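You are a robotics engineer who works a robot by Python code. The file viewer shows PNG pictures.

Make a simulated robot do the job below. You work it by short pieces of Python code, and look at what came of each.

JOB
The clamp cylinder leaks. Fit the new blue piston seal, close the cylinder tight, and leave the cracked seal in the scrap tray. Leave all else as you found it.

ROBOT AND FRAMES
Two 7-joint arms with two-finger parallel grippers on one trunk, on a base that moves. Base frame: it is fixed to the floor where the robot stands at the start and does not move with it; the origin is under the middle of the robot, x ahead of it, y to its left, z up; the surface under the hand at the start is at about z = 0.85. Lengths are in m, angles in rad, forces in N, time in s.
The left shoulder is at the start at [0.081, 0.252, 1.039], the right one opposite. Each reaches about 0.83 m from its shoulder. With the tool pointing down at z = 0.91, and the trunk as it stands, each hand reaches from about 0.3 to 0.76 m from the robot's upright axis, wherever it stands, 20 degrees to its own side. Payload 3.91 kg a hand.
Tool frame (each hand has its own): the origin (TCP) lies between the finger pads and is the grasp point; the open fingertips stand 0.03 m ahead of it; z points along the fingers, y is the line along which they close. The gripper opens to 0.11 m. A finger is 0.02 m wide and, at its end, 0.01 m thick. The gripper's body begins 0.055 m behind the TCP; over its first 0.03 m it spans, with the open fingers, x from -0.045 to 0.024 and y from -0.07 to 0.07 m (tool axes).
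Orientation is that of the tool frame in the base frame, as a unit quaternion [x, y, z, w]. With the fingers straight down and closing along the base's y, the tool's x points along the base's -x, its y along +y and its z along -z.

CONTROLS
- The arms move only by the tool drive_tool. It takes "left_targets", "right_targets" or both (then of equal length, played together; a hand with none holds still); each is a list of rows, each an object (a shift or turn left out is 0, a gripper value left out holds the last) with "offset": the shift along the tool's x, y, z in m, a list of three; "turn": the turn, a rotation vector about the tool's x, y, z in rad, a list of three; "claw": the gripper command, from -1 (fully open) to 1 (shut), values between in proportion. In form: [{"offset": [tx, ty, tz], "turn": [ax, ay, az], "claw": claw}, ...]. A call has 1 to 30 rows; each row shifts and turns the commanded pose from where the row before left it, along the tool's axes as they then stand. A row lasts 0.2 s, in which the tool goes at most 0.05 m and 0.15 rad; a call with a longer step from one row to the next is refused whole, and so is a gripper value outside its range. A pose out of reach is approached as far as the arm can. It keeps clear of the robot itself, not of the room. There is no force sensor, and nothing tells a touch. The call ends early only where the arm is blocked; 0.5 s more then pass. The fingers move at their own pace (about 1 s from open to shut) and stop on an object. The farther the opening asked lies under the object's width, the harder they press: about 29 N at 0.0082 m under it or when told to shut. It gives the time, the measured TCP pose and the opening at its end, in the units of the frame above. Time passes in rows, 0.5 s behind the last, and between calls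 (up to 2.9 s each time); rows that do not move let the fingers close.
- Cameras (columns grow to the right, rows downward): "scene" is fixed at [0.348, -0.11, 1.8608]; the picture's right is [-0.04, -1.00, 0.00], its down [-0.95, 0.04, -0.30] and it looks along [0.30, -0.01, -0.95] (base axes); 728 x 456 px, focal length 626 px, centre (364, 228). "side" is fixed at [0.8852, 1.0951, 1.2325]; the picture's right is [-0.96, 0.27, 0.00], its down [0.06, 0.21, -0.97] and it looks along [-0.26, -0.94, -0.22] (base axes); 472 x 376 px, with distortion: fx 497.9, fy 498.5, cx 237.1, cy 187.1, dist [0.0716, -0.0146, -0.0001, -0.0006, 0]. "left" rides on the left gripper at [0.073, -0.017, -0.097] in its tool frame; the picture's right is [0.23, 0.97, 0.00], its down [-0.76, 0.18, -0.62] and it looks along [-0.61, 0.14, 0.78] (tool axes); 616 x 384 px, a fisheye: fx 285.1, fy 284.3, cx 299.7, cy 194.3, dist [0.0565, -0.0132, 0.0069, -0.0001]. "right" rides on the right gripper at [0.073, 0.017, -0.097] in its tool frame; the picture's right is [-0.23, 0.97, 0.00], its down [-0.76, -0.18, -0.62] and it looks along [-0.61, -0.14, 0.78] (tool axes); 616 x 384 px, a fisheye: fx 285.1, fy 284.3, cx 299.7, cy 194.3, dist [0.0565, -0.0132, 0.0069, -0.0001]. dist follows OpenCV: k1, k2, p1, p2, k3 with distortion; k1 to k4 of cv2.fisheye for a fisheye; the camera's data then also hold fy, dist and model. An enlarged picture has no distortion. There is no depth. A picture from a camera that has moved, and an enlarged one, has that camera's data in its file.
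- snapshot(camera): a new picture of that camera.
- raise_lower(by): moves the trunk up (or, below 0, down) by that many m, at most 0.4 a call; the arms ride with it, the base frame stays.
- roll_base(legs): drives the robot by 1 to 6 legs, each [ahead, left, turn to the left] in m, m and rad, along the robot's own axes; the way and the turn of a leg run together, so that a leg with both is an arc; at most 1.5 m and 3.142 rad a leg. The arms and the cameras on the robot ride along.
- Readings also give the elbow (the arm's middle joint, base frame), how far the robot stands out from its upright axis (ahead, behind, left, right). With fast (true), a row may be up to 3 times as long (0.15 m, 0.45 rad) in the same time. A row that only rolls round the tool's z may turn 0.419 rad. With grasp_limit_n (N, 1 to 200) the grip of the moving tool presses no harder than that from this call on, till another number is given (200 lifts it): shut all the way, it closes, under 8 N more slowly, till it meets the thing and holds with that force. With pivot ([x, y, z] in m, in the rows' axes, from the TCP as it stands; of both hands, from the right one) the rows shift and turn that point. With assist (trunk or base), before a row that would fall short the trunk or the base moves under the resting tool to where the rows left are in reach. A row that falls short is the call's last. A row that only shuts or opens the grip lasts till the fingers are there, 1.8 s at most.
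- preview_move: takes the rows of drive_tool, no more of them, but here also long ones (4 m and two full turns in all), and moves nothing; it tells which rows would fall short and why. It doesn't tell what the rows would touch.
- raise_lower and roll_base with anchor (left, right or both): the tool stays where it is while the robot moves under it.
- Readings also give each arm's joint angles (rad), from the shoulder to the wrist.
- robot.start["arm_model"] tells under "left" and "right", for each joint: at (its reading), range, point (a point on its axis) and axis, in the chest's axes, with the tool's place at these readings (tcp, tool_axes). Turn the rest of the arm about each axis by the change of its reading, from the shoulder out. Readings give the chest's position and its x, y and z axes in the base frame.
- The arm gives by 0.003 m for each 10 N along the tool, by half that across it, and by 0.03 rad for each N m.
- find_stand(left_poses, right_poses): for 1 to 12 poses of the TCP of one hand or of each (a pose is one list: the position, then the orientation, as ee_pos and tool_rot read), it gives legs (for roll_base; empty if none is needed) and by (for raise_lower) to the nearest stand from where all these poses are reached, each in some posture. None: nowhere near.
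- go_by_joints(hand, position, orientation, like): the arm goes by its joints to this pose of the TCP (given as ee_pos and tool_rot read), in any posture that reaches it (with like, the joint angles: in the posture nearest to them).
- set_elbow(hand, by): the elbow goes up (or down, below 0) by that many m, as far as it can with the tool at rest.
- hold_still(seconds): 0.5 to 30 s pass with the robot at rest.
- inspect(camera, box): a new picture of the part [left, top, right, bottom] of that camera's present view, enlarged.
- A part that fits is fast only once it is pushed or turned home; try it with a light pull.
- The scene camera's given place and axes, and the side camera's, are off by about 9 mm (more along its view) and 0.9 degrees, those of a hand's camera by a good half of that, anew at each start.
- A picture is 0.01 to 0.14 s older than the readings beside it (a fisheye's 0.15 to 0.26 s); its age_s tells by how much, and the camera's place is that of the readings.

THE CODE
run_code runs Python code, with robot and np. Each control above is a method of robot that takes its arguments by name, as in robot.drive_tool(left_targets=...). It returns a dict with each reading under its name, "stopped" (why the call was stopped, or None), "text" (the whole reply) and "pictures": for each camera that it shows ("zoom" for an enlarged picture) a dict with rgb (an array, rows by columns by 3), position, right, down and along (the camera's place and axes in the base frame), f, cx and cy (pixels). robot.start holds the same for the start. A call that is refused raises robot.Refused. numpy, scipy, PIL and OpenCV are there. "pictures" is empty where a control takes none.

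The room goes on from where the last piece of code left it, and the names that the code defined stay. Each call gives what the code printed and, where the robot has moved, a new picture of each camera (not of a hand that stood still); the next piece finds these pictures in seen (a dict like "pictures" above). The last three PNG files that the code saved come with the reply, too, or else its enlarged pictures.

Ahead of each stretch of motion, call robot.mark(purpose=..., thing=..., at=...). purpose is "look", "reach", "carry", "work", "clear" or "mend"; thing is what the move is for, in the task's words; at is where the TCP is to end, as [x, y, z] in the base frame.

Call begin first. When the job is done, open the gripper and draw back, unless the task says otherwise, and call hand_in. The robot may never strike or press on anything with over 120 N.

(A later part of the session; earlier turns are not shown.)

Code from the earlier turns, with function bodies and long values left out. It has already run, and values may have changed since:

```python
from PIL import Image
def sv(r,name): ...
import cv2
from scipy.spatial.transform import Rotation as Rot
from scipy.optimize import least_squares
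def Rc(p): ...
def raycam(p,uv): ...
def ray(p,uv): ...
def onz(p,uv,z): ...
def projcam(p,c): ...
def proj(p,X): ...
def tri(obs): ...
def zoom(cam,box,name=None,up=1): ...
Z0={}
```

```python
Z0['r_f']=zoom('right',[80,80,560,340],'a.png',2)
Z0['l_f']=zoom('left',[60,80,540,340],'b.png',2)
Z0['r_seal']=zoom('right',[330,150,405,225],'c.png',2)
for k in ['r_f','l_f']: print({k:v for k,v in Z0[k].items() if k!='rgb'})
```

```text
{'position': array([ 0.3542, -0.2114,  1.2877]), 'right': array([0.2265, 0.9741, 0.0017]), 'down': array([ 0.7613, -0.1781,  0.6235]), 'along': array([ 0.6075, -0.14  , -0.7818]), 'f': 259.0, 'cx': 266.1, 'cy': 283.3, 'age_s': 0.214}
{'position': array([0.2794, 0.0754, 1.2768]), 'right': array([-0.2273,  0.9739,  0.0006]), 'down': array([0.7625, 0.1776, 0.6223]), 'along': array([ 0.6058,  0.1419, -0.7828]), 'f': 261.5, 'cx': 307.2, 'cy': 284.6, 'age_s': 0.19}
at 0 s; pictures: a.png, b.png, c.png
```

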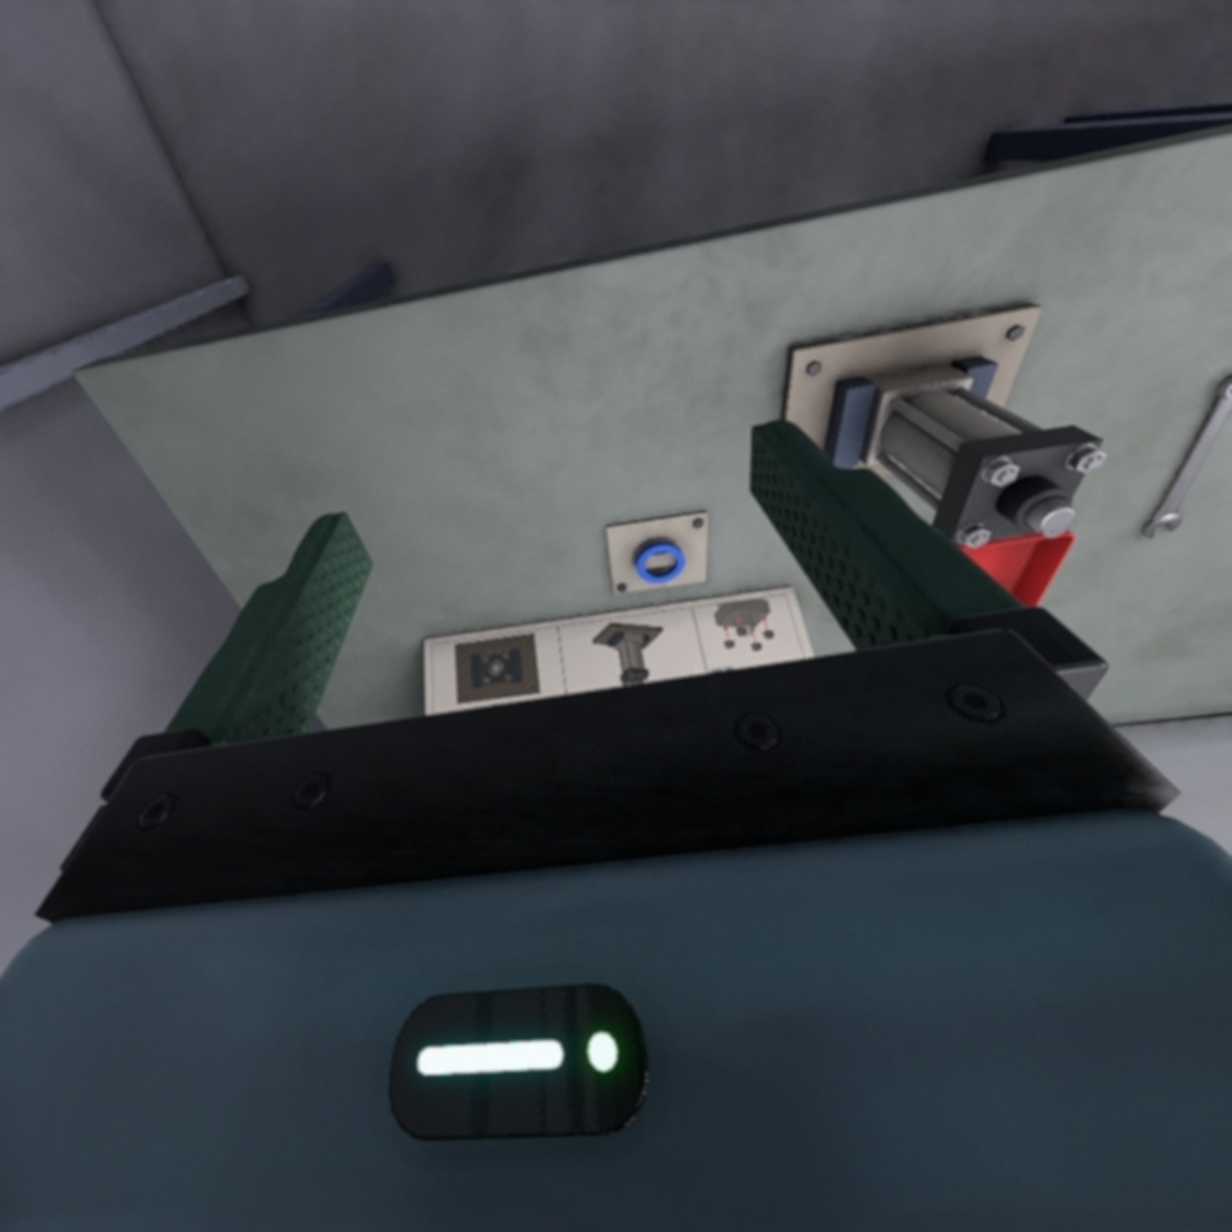

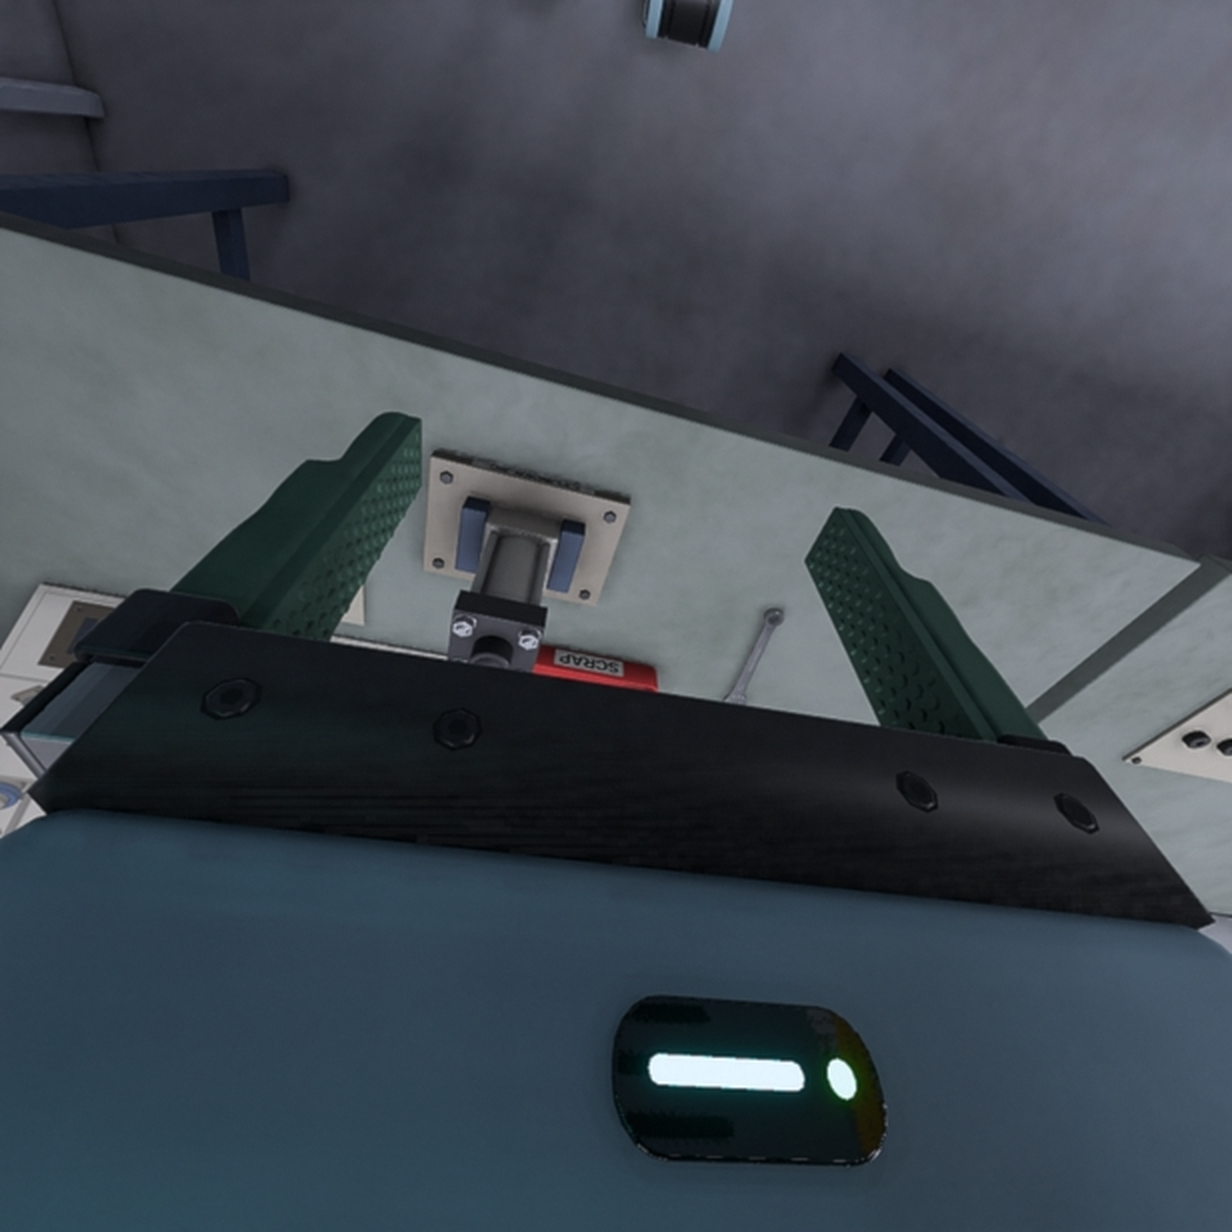

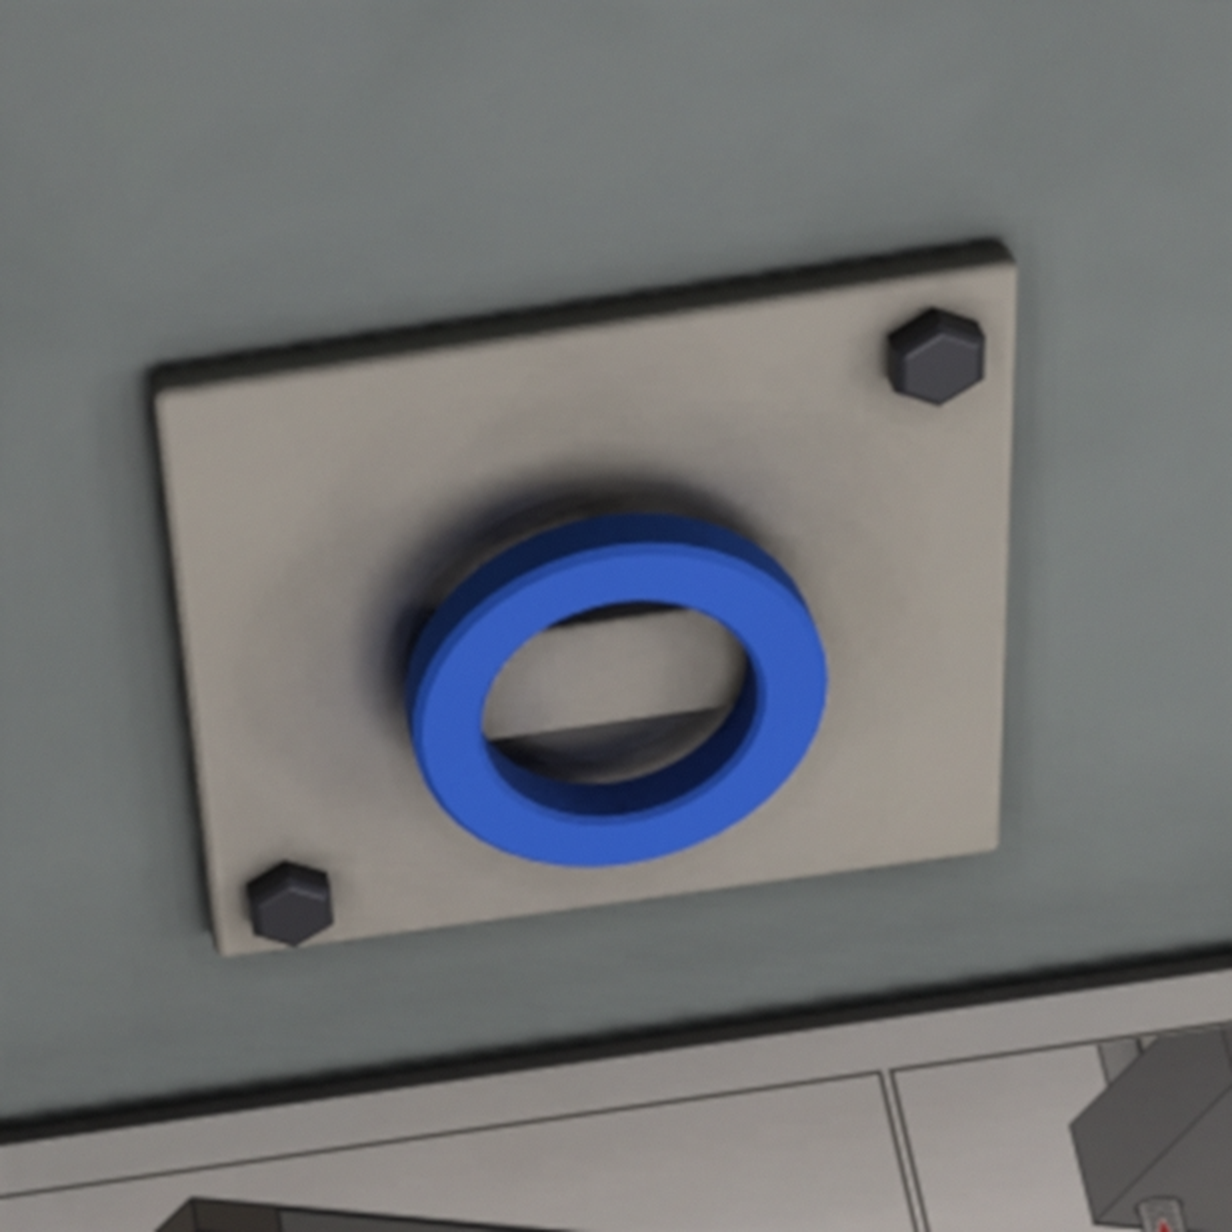

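```python
zoom('left',[510,200,616,300],'a.png',2)
Z0['l_f1']=zoom('left',[130,100,230,200],'b.png',2)
Z0['l_f2']=zoom('left',[380,145,480,245],'c.png',2)
```

```text
at 0 s; pictures: a.png, b.png, c.png
```

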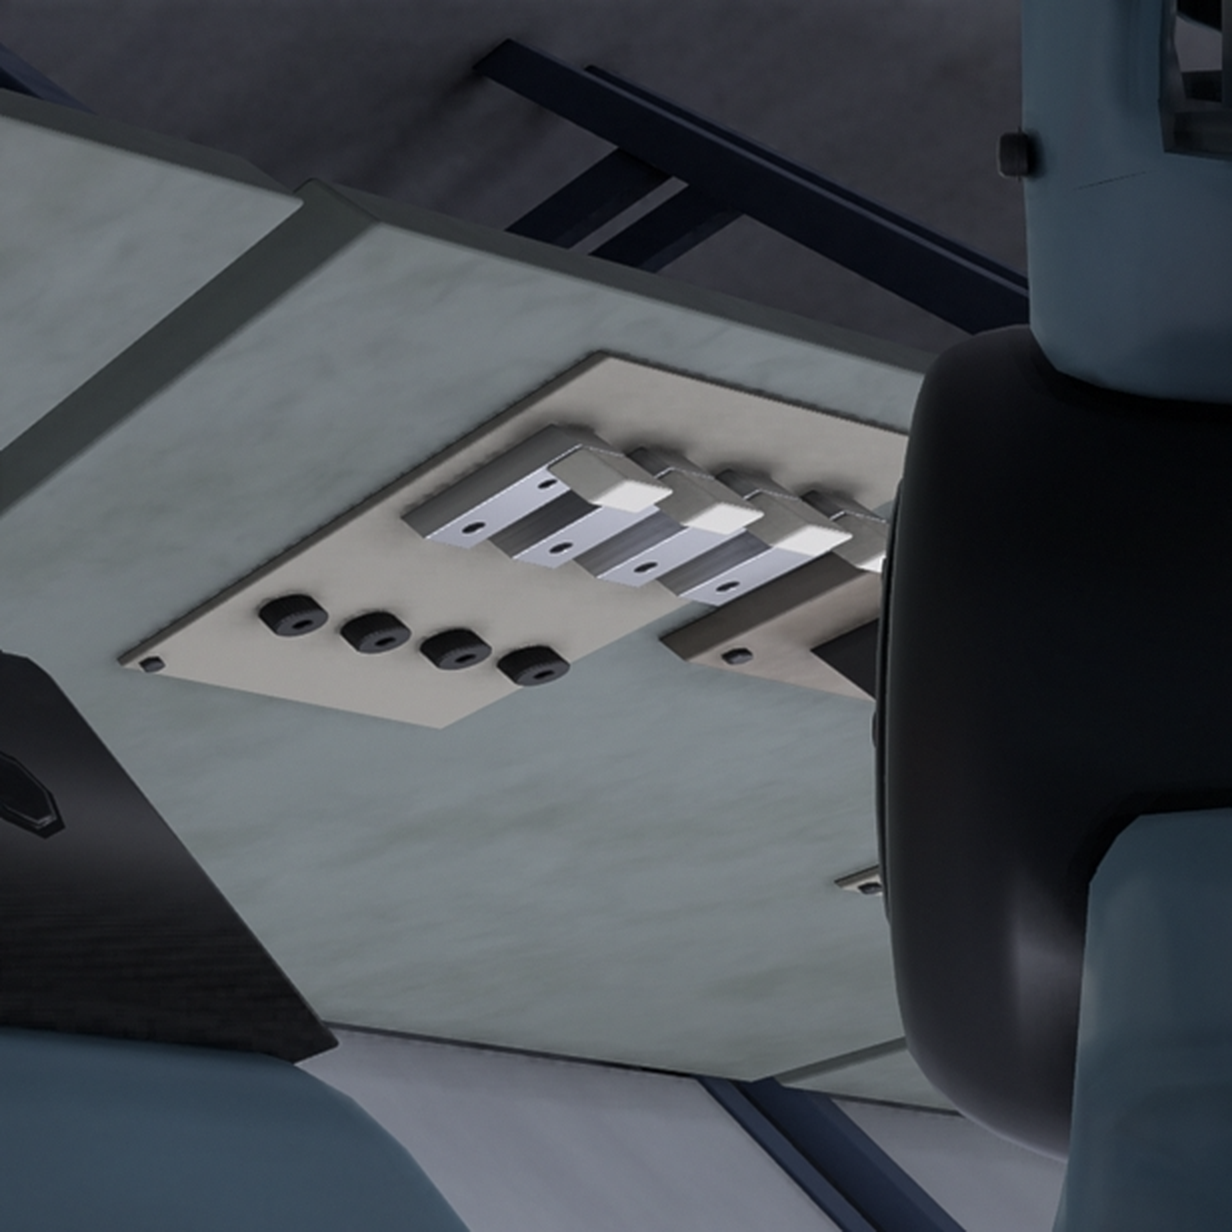

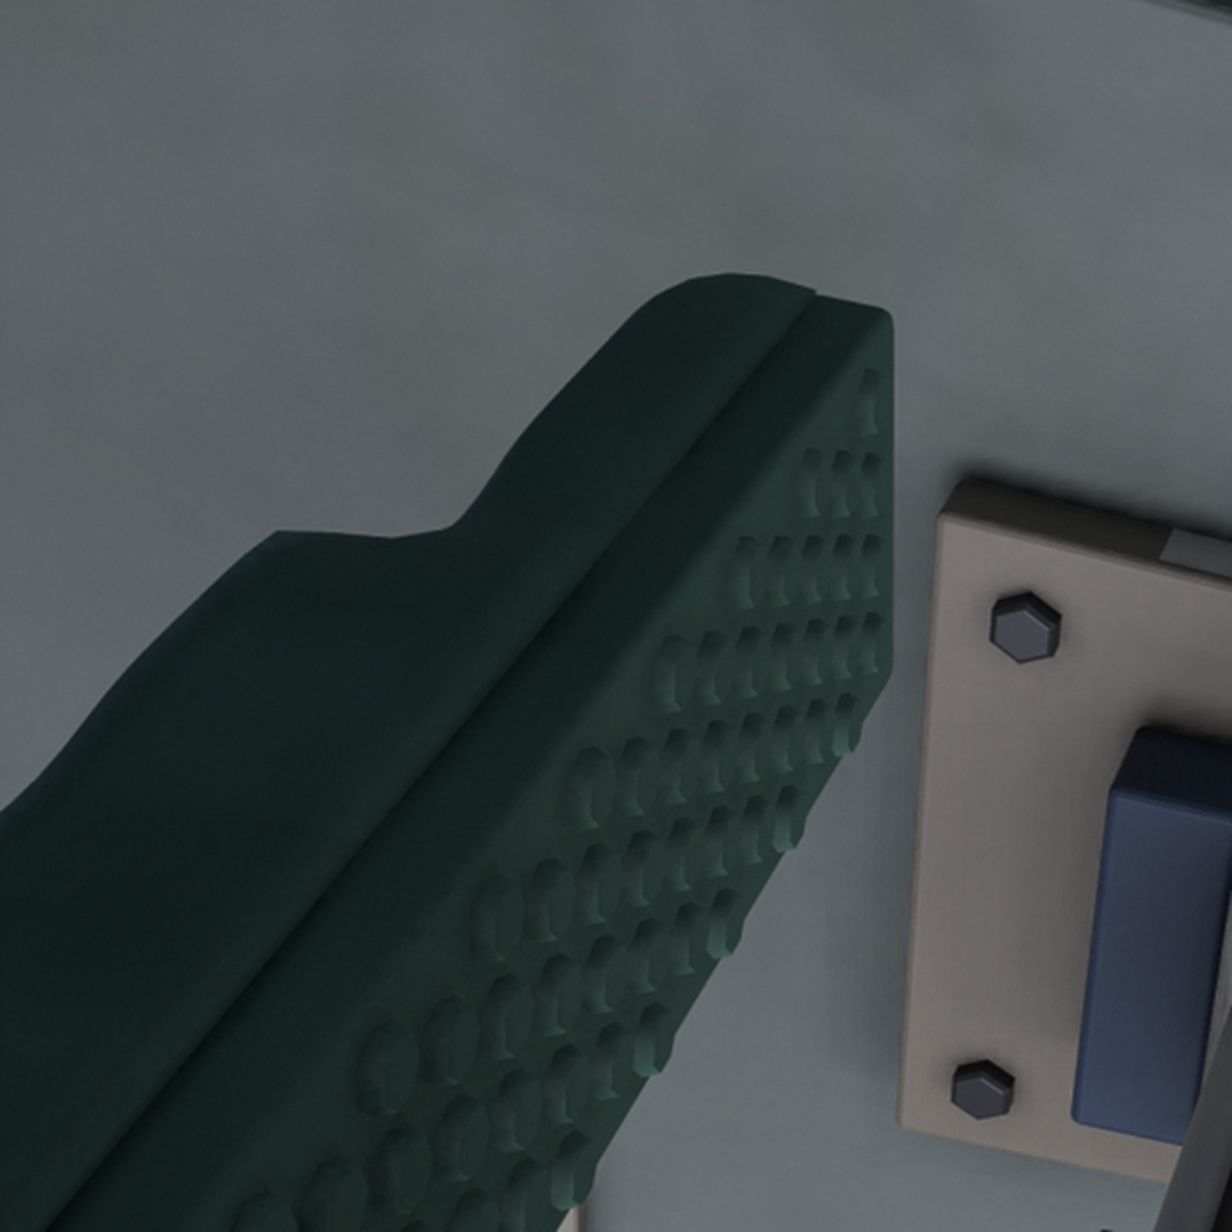

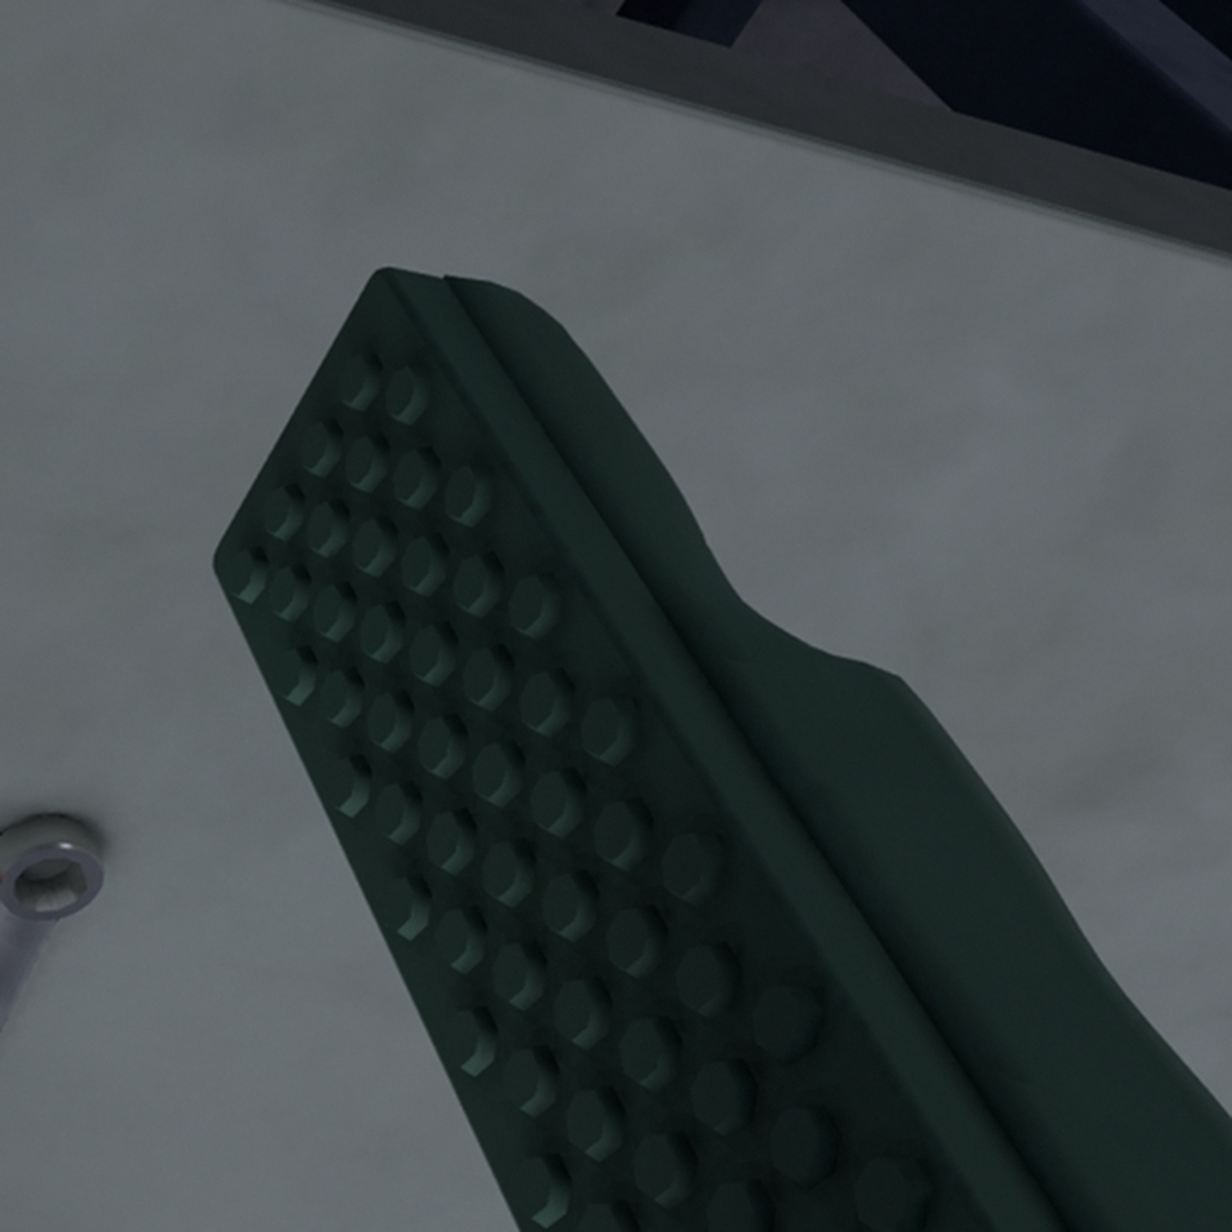

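```python
Z0['r_f1']=zoom('right',[135,150,235,250],'a.png',2)
Z0['r_f2']=zoom('right',[390,105,490,205],'b.png',2)
Z0['si_seal']=zoom('side',[150,190,220,245],'c.png',3)
```

```text
at 0 s; pictures: a.png, b.png, c.png
```

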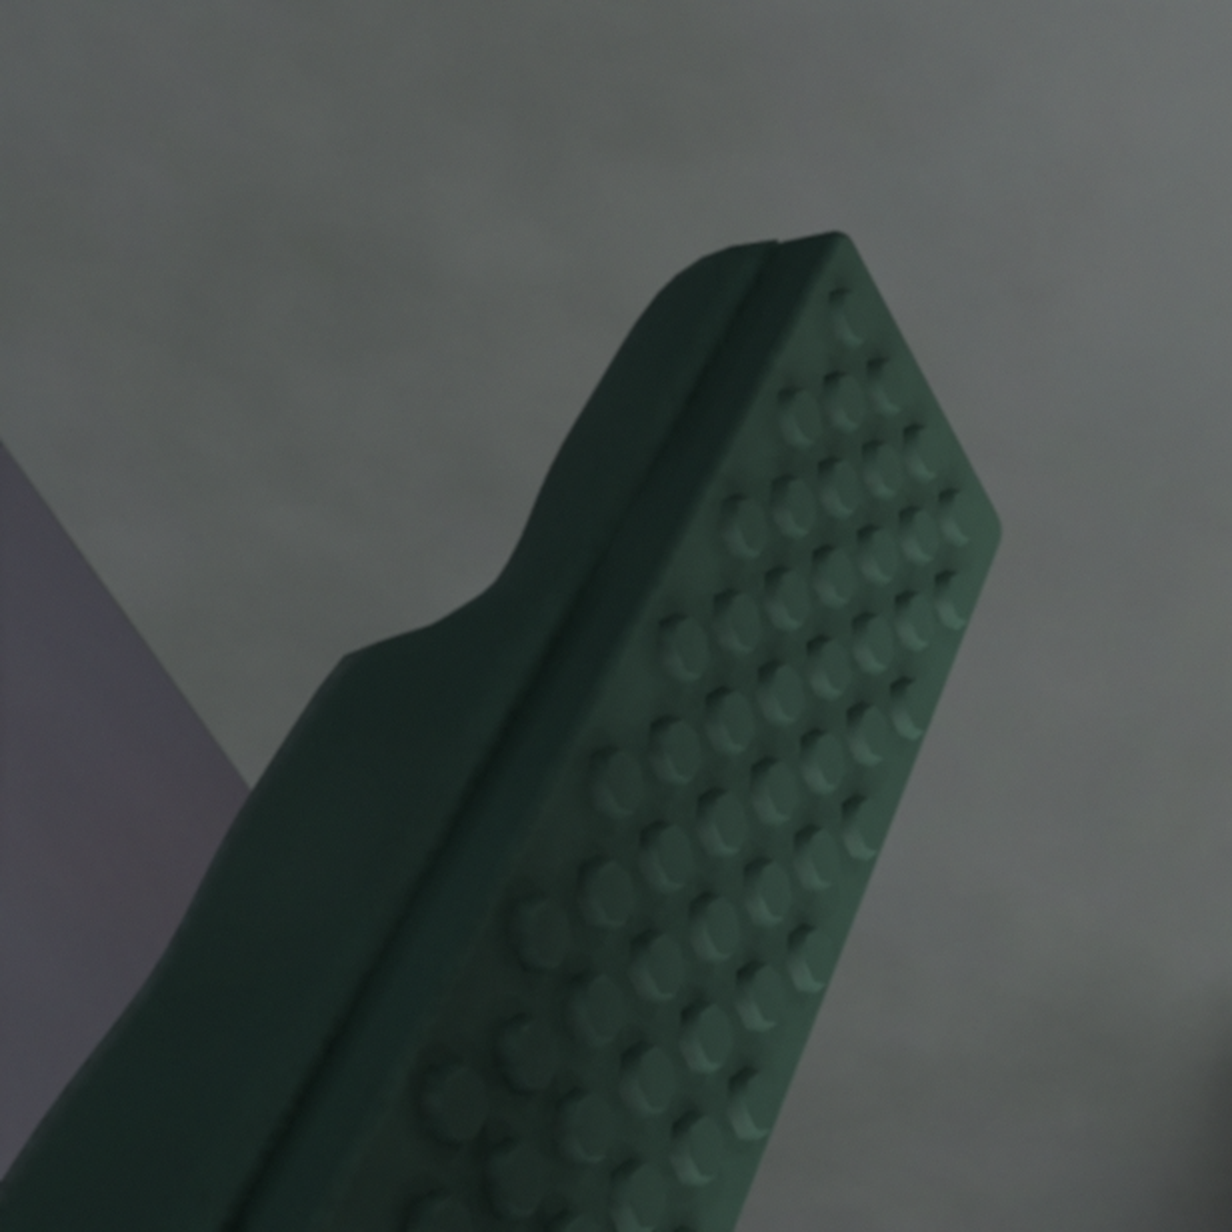

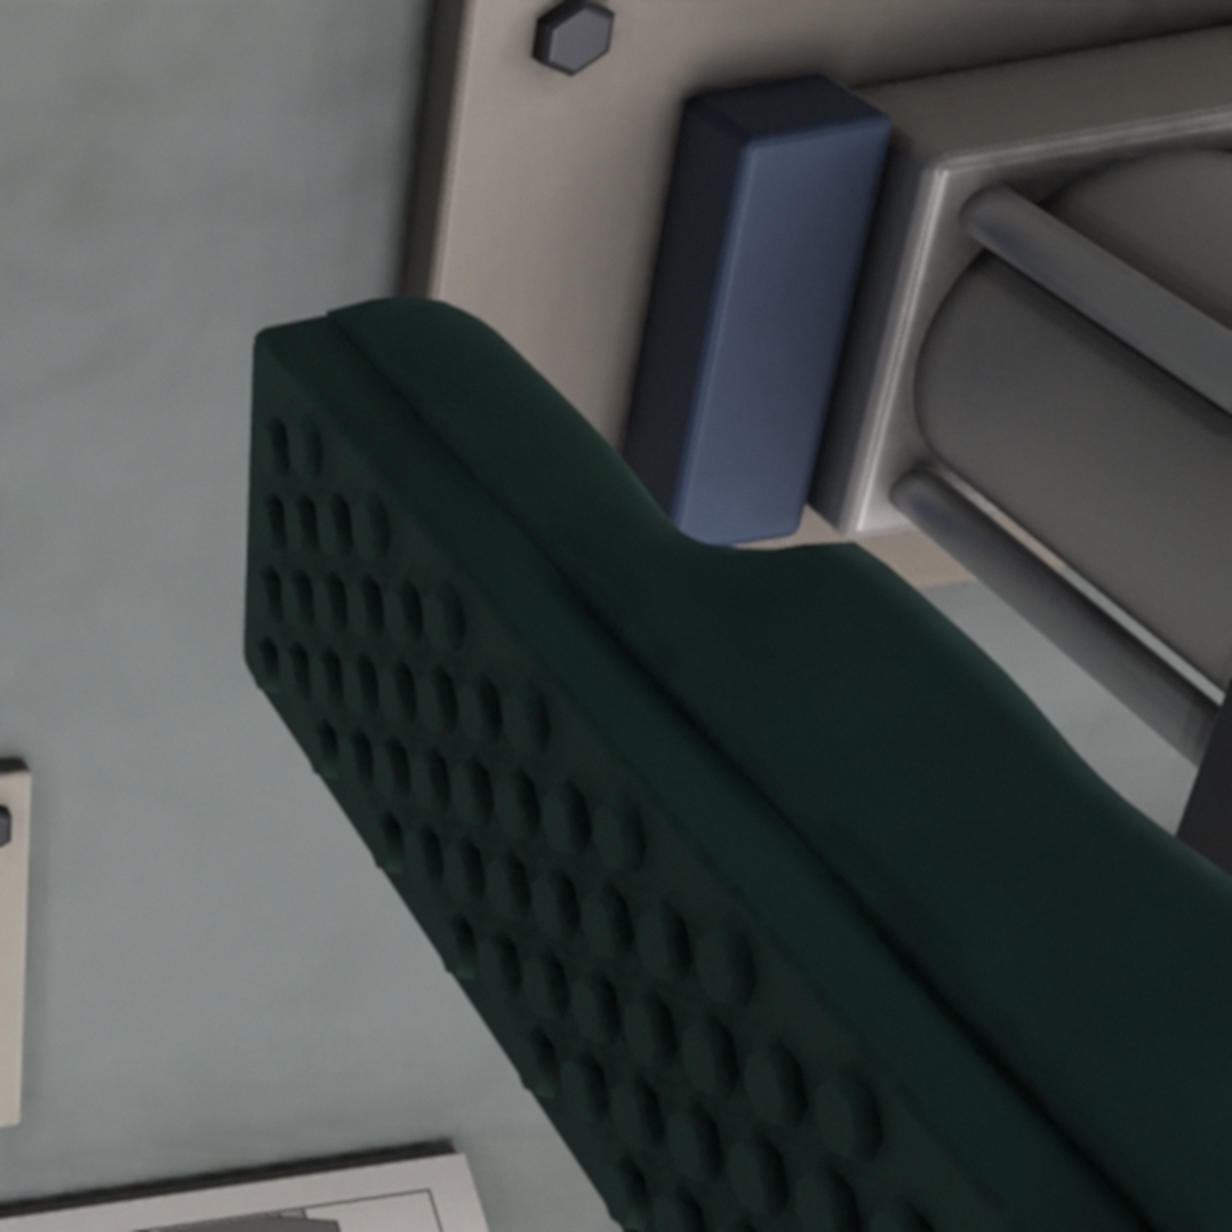

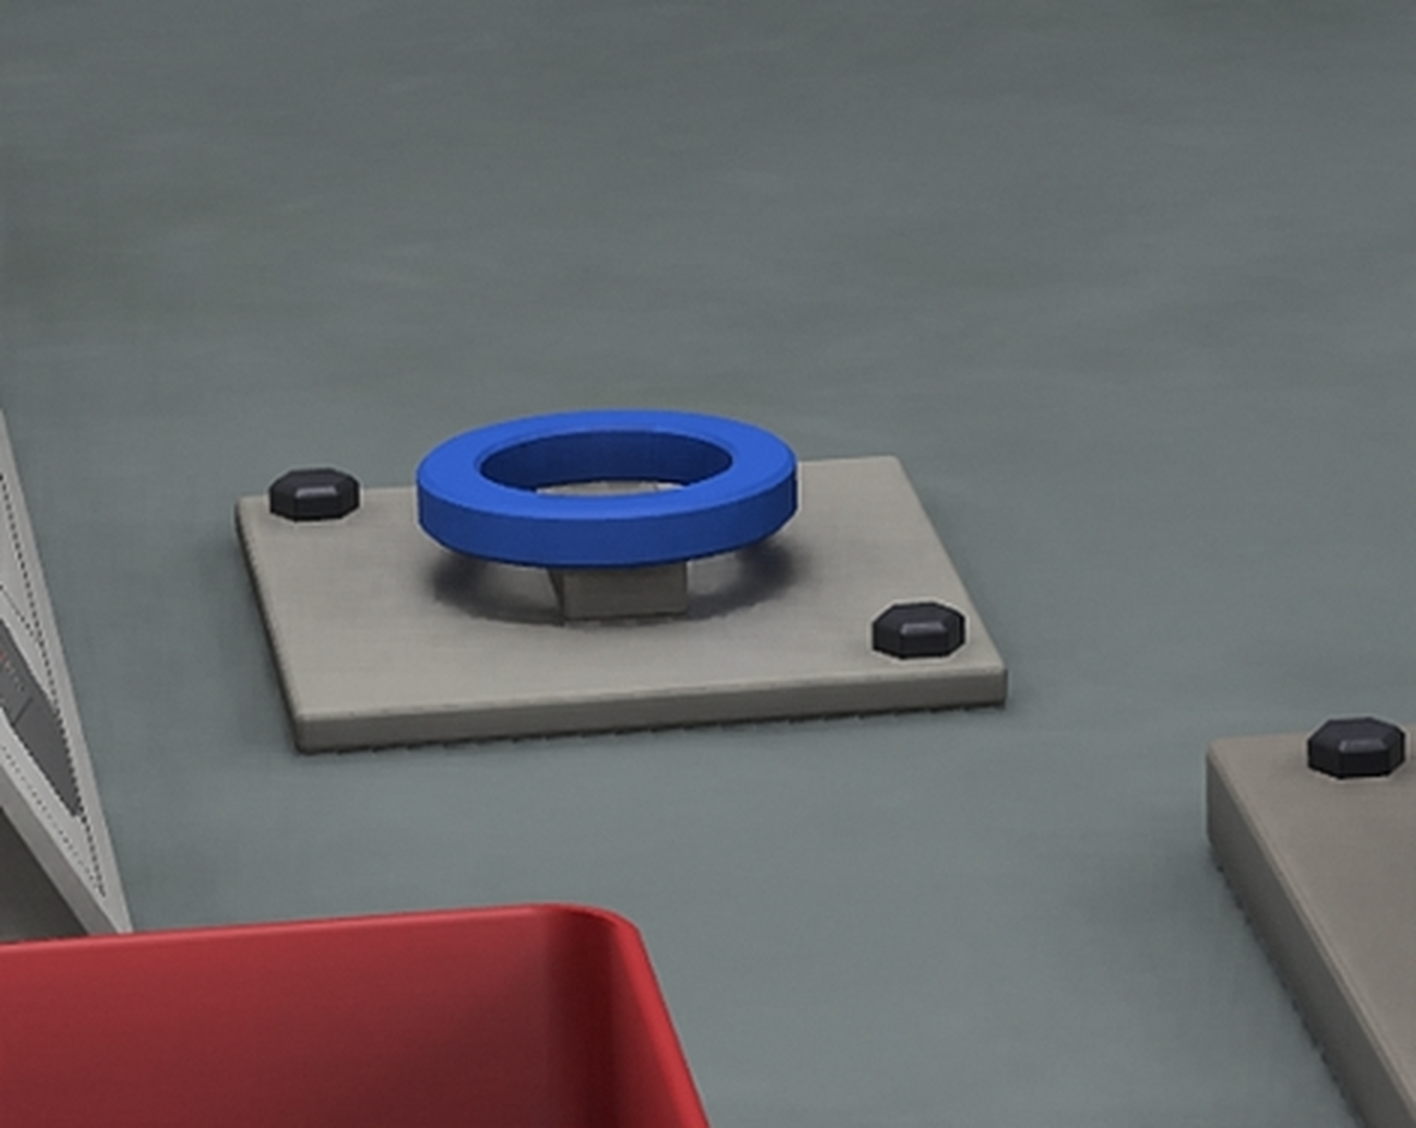

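```python
Z0['sc_seal']=zoom('scene',[330,180,440,250])
OBS=[]  # (cam, stop, pic, name, uv, sigma_px)
def add(cam,stop,p,k,d,s=1.5):
    for n,uv in d.items(): OBS.append((cam,stop,p,n,np.array(uv,float)/k,s/k))
add('scene',0,Z0['sc_top'],2,dict(cFL=(427,142),cFR=(1003,156),cNR=(962,719),cNL=(371,705),bNL=(415,750),bNR=(992,765),bFR=(1031,209),sFL=(480,194),sFR=(901,204),sNL=(440,604),sNR=(868,616),rod=(644,359)))
add('side',0,Z0['si_top'],2,dict(cFL=(304,362),cNL=(691,343),cFR=(225,286),bFL=(305,492),bNL=(690,471),bFR=(225,406),sFL=(347,287),sNL=(623,274),sFR=(287,234),sNR=(552,222),rod=(453,147)))
add('right',0,Z0['r_top'],2,dict(cNR=(378,591),cNL=(796,526),bNR=(297,538),bNL=(689,475),sNR=(457,658),sNL=(766,610),sFR=(361,882),rod=(637,809)),2)
add('left',0,Z0['l_cyl'],2,dict(cNR=(261,901),cNL=(702,990),bNR=(296,804),bNL=(719,892),sNR=(301,1004),sNL=(623,1070),jNR=(225,266),jNL=(1020,458),jFR=(185,684),jFL=(898,836)),2)
add('right',0,Z0['r_jig'],2,dict(jNR=(177,489),jNL=(748,390)),2)
add('scene',0,Z0['sc_jig'],2,dict(jFL=(314,214),jFR=(1140,235),jNL=(258,758),jNR=(1110,779)))
add('side',0,Z0['si_jig'],3,dict(jFR=(267,420),jFL=(462,737),jNL=(1151,683)),2.5)
add('right',0,Z0['r_seal'],2,dict(kNL=(940,367),kFR=(292,915)),3)
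add('side',0,Z0['si_seal'],3,dict(kFR=(314,480),kNL=(918,615),jFR=(1356,730)),2.5)
add('scene',0,Z0['sc_seal'],1,dict(kFR=(505,106),kNL=(191,355)),1)
# fingertips: name f<hand><sx><sy>
add('left',0,Z0['l_f1'],2,{'fl+-':(893,312),'fl--':(893,674)},4)
add('left',0,Z0['l_f2'],2,{'fl++':(379,266),'fl-+':(211,563)},4)
add('right',0,Z0['r_f1'],2,{'fr+-':(846,230),'fr--':(1004,530)},4)
add('right',0,Z0['r_f2'],2,{'fr++':(256,333),'fr-+':(244,662)},4)
add('side',0,Z0['si_rf'],2,{'fr--':(303,643),'fr+-':(393,643),'fr-+':(484,673)},2)
add('side',0,Z0['si_lf'],2,{'fl--':(219,624),'fl+-':(320,624),'fl-+':(530,673)},2)
RD=np.diag([-1.,1,-1])
STOP={0:{'left':(np.array([0.353,0.0923,1.1797]),RD,0.11),'right':(np.array([0.4272,-0.2288,1.190]),RD,0.11)}}
MOUNT={}
for h in ['left','right']:
    p=robot.start['pictures'][h]
    MOUNT[h]=(np.array([0.073,-0.017 if h=='left' else 0.017,-0.097]),RD.T@Rc(p))
    print(MOUNT[h][1].T)
def rv(v): return Rot.from_rotvec(v).as_matrix()
CAMS=['scene','side','left','right']
def model_pts(g):
    cx,cy,yaw,zc,hc,wc,a,zs,zr,zj,jx,jy,k1x,k1y,k2x,k2y,zk=g
    Rz=rv([0,0,yaw]);c=np.array([cx,cy,0]);P={}
    for n,(sx,sy) in dict(FL=(1,1),FR=(1,-1),NL=(-1,1),NR=(-1,-1)).items():
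        P['c'+n]=c+Rz@[sx*wc,sy*wc,zc];P['b'+n]=c+Rz@[sx*wc,sy*wc,zc-hc]
        P['s'+n]=c+Rz@[sx*a,sy*a,zs];P['j'+n]=c+Rz@[sx*jx,sy*jy,zj]
    P['rod']=c+[0,0,zr];P['kNL']=np.array([k1x,k1y,zk]);P['kFR']=np.array([k2x,k2y,zk])
    return P
GN='cx cy yaw zc hc wc a zs zr zj jx jy k1x k1y k2x k2y zk'.split()
g0=np.array([0.57,0.06,0,1.0,0.022,0.035,0.025,1.01,1.03,0.865,0.05,0.078,0.66,-0.11,0.73,-0.19,0.858])
def BA(verbose=True,sp=0.0006,sr=0.0012):
    global CAL,G,FING,PTS,SD
    keys=sorted({(o[1],o[0]) for o in OBS if o[0] in('left','right')}|{(o[1],'left' if o[3][1]=='l' else 'right') for o in OBS if o[3][0]=='f'})
    def unpack(x):
        cal={c:x[6*i:6*i+6] for i,c in enumerate(CAMS)};g=x[24:41];f=x[41:44]
        sd={k:x[44+6*i:50+6*i] for i,k in enumerate(keys)};return cal,g,f,sd
    def tool(k,sd):
        t,R,op=STOP[k[0]][k[1]];return t+sd[k][:3],rv(sd[k][3:])@R,op
    def res(x,det=False):
        cal,g,f,sd=unpack(x);P=model_pts(g);r=[]
        for cam,st,p,n,uv,s in OBS:
            if cam in('left','right'):
                t,R,_=tool((st,cam),sd);Rn=R@MOUNT[cam][1];pn=t+R@MOUNT[cam][0]
            else: Rn=Rc(p);pn=np.array(p['position'])
            Rt=Rn@rv(cal[cam][3:]);pt=pn+Rn@cal[cam][:3]
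            if n[0]=='f':
                t,R,op=tool((st,'left' if n[1]=='l' else 'right'),sd)
                X=t+R@[(1 if n[2]=='+' else -1)*f[0],(1 if n[3]=='+' else -1)*(op/2+f[1]),f[2]]
            else: X=P[n]
            r.append((projcam(p,(X-pt)@Rt)[0]-uv)/s)
        if det: return r
        for c in CAMS:
            k=1 if c in('scene','side') else .6
            r+= [cal[c][:3]/(np.array([.006,.006,.01])*k),cal[c][3:]/(.011*k)]
        r.append((f-[.01,0,.03])/[.001,.0007,.0007])
        for k in keys: r+=[sd[k][:3]/sp,sd[k][3:]/sr]
        return np.concatenate(r)
    x0=np.r_[np.zeros(24),g0,[.01,0,.03],np.zeros(6*len(keys))]
    s=least_squares(res,x0,x_scale=0.001,loss='soft_l1',f_scale=2)
    CAL,G,FING,SD=unpack(s.x);PTS=model_pts(G)
    sig=np.sqrt(np.diag(np.linalg.inv(s.jac.T@s.jac)))
    if verbose:
        print('cost',s.cost,len(s.fun))
        for i,c in enumerate(CAMS): print(c,CAL[c],sig[6*i:6*i+6])
        print({n:(round(v,4),round(e,4)) for n,v,e in zip(GN,G,sig[24:41])});print('fing',FING)
        for k in keys: print(k,SD[k])
        for o,e in zip(OBS,res(s.x,True)):
            if np.abs(e).max()>2: print(o[0],o[1],o[3],e)
BA()
```

```text
[[ 0.2273  0.9738 -0.0006]
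 [-0.7624  0.1776 -0.6222]
 [-0.6058  0.1419  0.7828]]
[[-0.2265  0.974  -0.0017]
 [-0.7613 -0.1781 -0.6235]
 [-0.6076 -0.14    0.7818]]
cost 24.75012745458891 181
scene [ 0.0045 -0.0005  0.0063  0.0082 -0.0008 -0.0146] [0.0011 0.0012 0.0023 0.001  0.0011 0.0018]
side [ 0.0006 -0.0015 -0.0084 -0.0056 -0.0038  0.0024] [0.0025 0.002  0.004  0.0013 0.0017 0.001 ]
left [-0.0034  0.0007  0.0025  0.007  -0.0079 -0.0015] [0.0003 0.0005 0.0009 0.0018 0.0019 0.0014]
right [-0.0046 -0.0009  0.0003  0.0083  0.0053  0.0014] [0.0004 0.0005 0.0009 0.0017 0.0024 0.0014]
{'cx': (np.float64(0.5823), np.float64(0.0008)), 'cy': (np.float64(0.0472), np.float64(0.0007)), 'yaw': (np.float64(-0.0483), np.float64(0.0018)), 'zc': (np.float64(1.0062), np.float64(0.0011)), 'hc': (np.float64(0.0214), np.float64(0.0002)), 'wc': (np.float64(0.0323), np.float64(0.0001)), 'a': (np.float64(0.0233), np.float64(0.0001)), 'zs': (np.float64(1.0164), np.float64(0.001)), 'zr': (np.float64(1.0344), np.float64(0.001)), 'zj': (np.float64(0.8685), np.float64(0.0013)), 'jx': (np.float64(0.049), np.float64(0.0002)), 'jy': (np.float64(0.074), np.float64(0.0002)), 'k1x': (np.float64(0.6645), np.float64(0.001)), 'k1y': (np.float64(-0.117), np.float64(0.0008)), 'k2x': (np.float64(0.7307), np.float64(0.0012)), 'k2y': (np.float64(-0.2003), np.float64(0.001)), 'zk': (np.float64(0.8604), np.float64(0.0014))}
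fing [0.0097 0.001  0.03  ]
(0, 'left') [ 0.0003 -0.0001 -0.0005 -0.      0.0001  0.0002]
(0, 'right') [-0.0004  0.0001  0.0005  0.0003  0.0002 -0.0001]
at 0 s; pictures: 029_zoom.png
```

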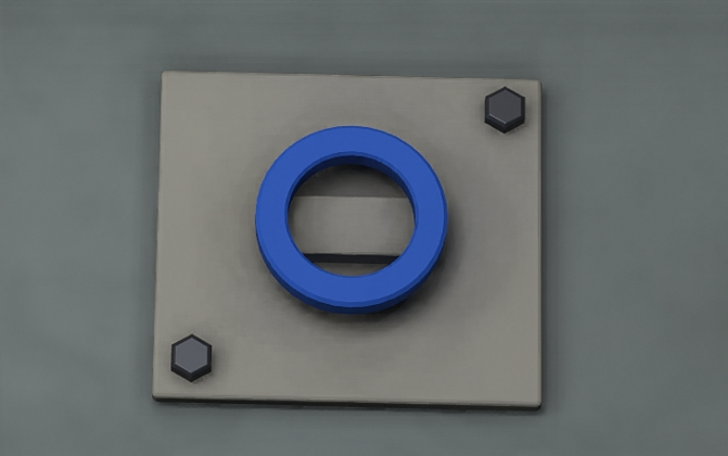

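```python
def fix(p,cam,pose=None):
    q=dict(p)
    if pose is not None:
        t,R=pose;Rn=R@MOUNT[cam][1];pn=t+R@MOUNT[cam][0]
    else: Rn=Rc(p);pn=np.array(p['position'])
    Rt=Rn@rv(CAL[cam][3:]);q['position']=pn+Rn@CAL[cam][:3];q['right'],q['down'],q['along']=Rt.T
    return q
def zat(p,uv,xy):
    d=ray(p,uv)[0];o=p['position'];t=np.dot(np.array(xy)-o[:2],d[:2])/np.dot(d[:2],d[:2]);X=o+t*d
    return X[2],np.cross(np.r_[d[:2]/np.linalg.norm(d[:2]),0],np.r_[X[:2]-xy,0])[2]
C=G[:2].copy();YAW=G[2]
def cyl(x,y): return C+rv([0,0,YAW])[:2,:2]@[x,y]
sj=fix(Z0['si_jig'],'side');sc=fix(Z0['sc_jig'],'scene');st=fix(Z0['si_top'],'side')
print('plate NL top',tri([(sj,np.array([1287,745])/3),(sc,np.array([168,848])/2)]))
X=tri([(sj,np.array([1287,745])/3),(sc,np.array([168,848])/2)])[0]
print('table',zat(sj,np.array([1289,828])/3,X[:2]))
print('plate FL top',tri([(sj,np.array([375,820])/3),(sc,np.array([242,139])/2)]))
print('block top',zat(sj,np.array([565,420])/3,cyl(.0233,.0233)), 'rod r',zat(sj,np.array([540,410])/3,cyl(.0233,.0233)),zat(sj,np.array([592,410])/3,cyl(.0233,.0233)))
print('barrel',zat(sj,np.array([495,200])/3,C))
print('jaw top',tri([(sj,np.array([1018,527])/3),(sc,np.array([357,662])/2)]))
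for nm,uv in dict(bossL=(364,215),bossR=(543,212),rodL=(391,190),rodR=(514,190)).items(): print(nm,zat(st,np.array(uv)/2,C))
for nm,uv in dict(nutL=(302,298),nutR=(392,298),flL=(296,341),flR=(398,341),hexbot=(302,333)).items(): print(nm,zat(st,np.array(uv)/2,cyl(.0233,.0233)))
ss=fix(Z0['si_seal'],'side');s2=fix(Z0['sc_seal'],'scene');s3=fix(Z0['r_seal'],'right')
X,e=tri([(ss,np.array([607,464])/3),(s2,(351,214)),(s3,np.array([620,708])/2)]);print('seal',X,e);SEAL=X
for nm,uv in dict(L=(417,475),R=(798,462),Lb=(418,520),inL=(479,468),inR=(733,462)).items(): print(nm,zat(ss,np.array(uv)/3,X[:2]))
Z0['si_sp']=zoom('side',[160,275,280,325],'a.png',3)
Z0['sc_sp1']=zoom('scene',[60,160,125,215],'b.png',2)
Z0['sc_sp2']=zoom('scene',[55,225,120,280],'c.png',2)
```

```text
plate NL top (array([0.5225, 0.1396, 0.8636]), [np.float64(1.4197412669281172e-05), np.float64(1.4197412669208924e-05)])
table (np.float64(0.8514367073942636), np.float64(-0.0004695312698375779))
plate FL top (array([0.6508, 0.1336, 0.8636]), [np.float64(6.060716918524198e-05), np.float64(6.060716918529914e-05)])
block top (np.float64(0.8964328376739374), np.float64(-8.719620452244779e-05)) rod r (np.float64(0.897945303759391), np.float64(0.0034769244606025337)) (np.float64(0.8979141579218497), np.float64(-0.003948175767147974))
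barrel (np.float64(0.9212441705082011), np.float64(0.02773062945515461))
jaw top (array([0.5498, 0.1033, 0.8861]), [np.float64(5.3977274949875904e-05), np.float64(5.397727494981941e-05)])
bossL (np.float64(1.0229917432176237), np.float64(0.01476485159463603))
bossR (np.float64(1.023478077332042), np.float64(-0.015020019439507398))
rodL (np.float64(1.0272000250755269), np.float64(0.010261183875975577))
rodR (np.float64(1.0271829924252653), np.float64(-0.010189943005236582))
nutL (np.float64(1.0146829874163108), np.float64(0.007213834678248406))
nutR (np.float64(1.0146257764763125), np.float64(-0.007427280132921075))
flL (np.float64(1.0075392199307787), np.float64(0.00822958196615954))
flR (np.float64(1.0074737343989653), np.float64(-0.008388265548119143))
hexbot (np.float64(1.0088642906731833), np.float64(0.007245020434893632))
seal [ 0.6977 -0.1585  0.8717] [np.float64(0.0001565310285783413), np.float64(0.0001674501311692437), np.float64(0.0001221933749384633)]
L (np.float64(0.8711590727038321), np.float64(0.024439782229503795))
R (np.float64(0.871072181199738), np.float64(-0.024897679570196847))
Lb (np.float64(0.8650757040093813), np.float64(0.02451301324087708))
inL (np.float64(0.8717303914878753), np.float64(0.01642080447436489))
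inR (np.float64(0.8713100855623488), np.float64(-0.016459909864149618))
at 0 s; pictures: a.png, b.png, c.png
```

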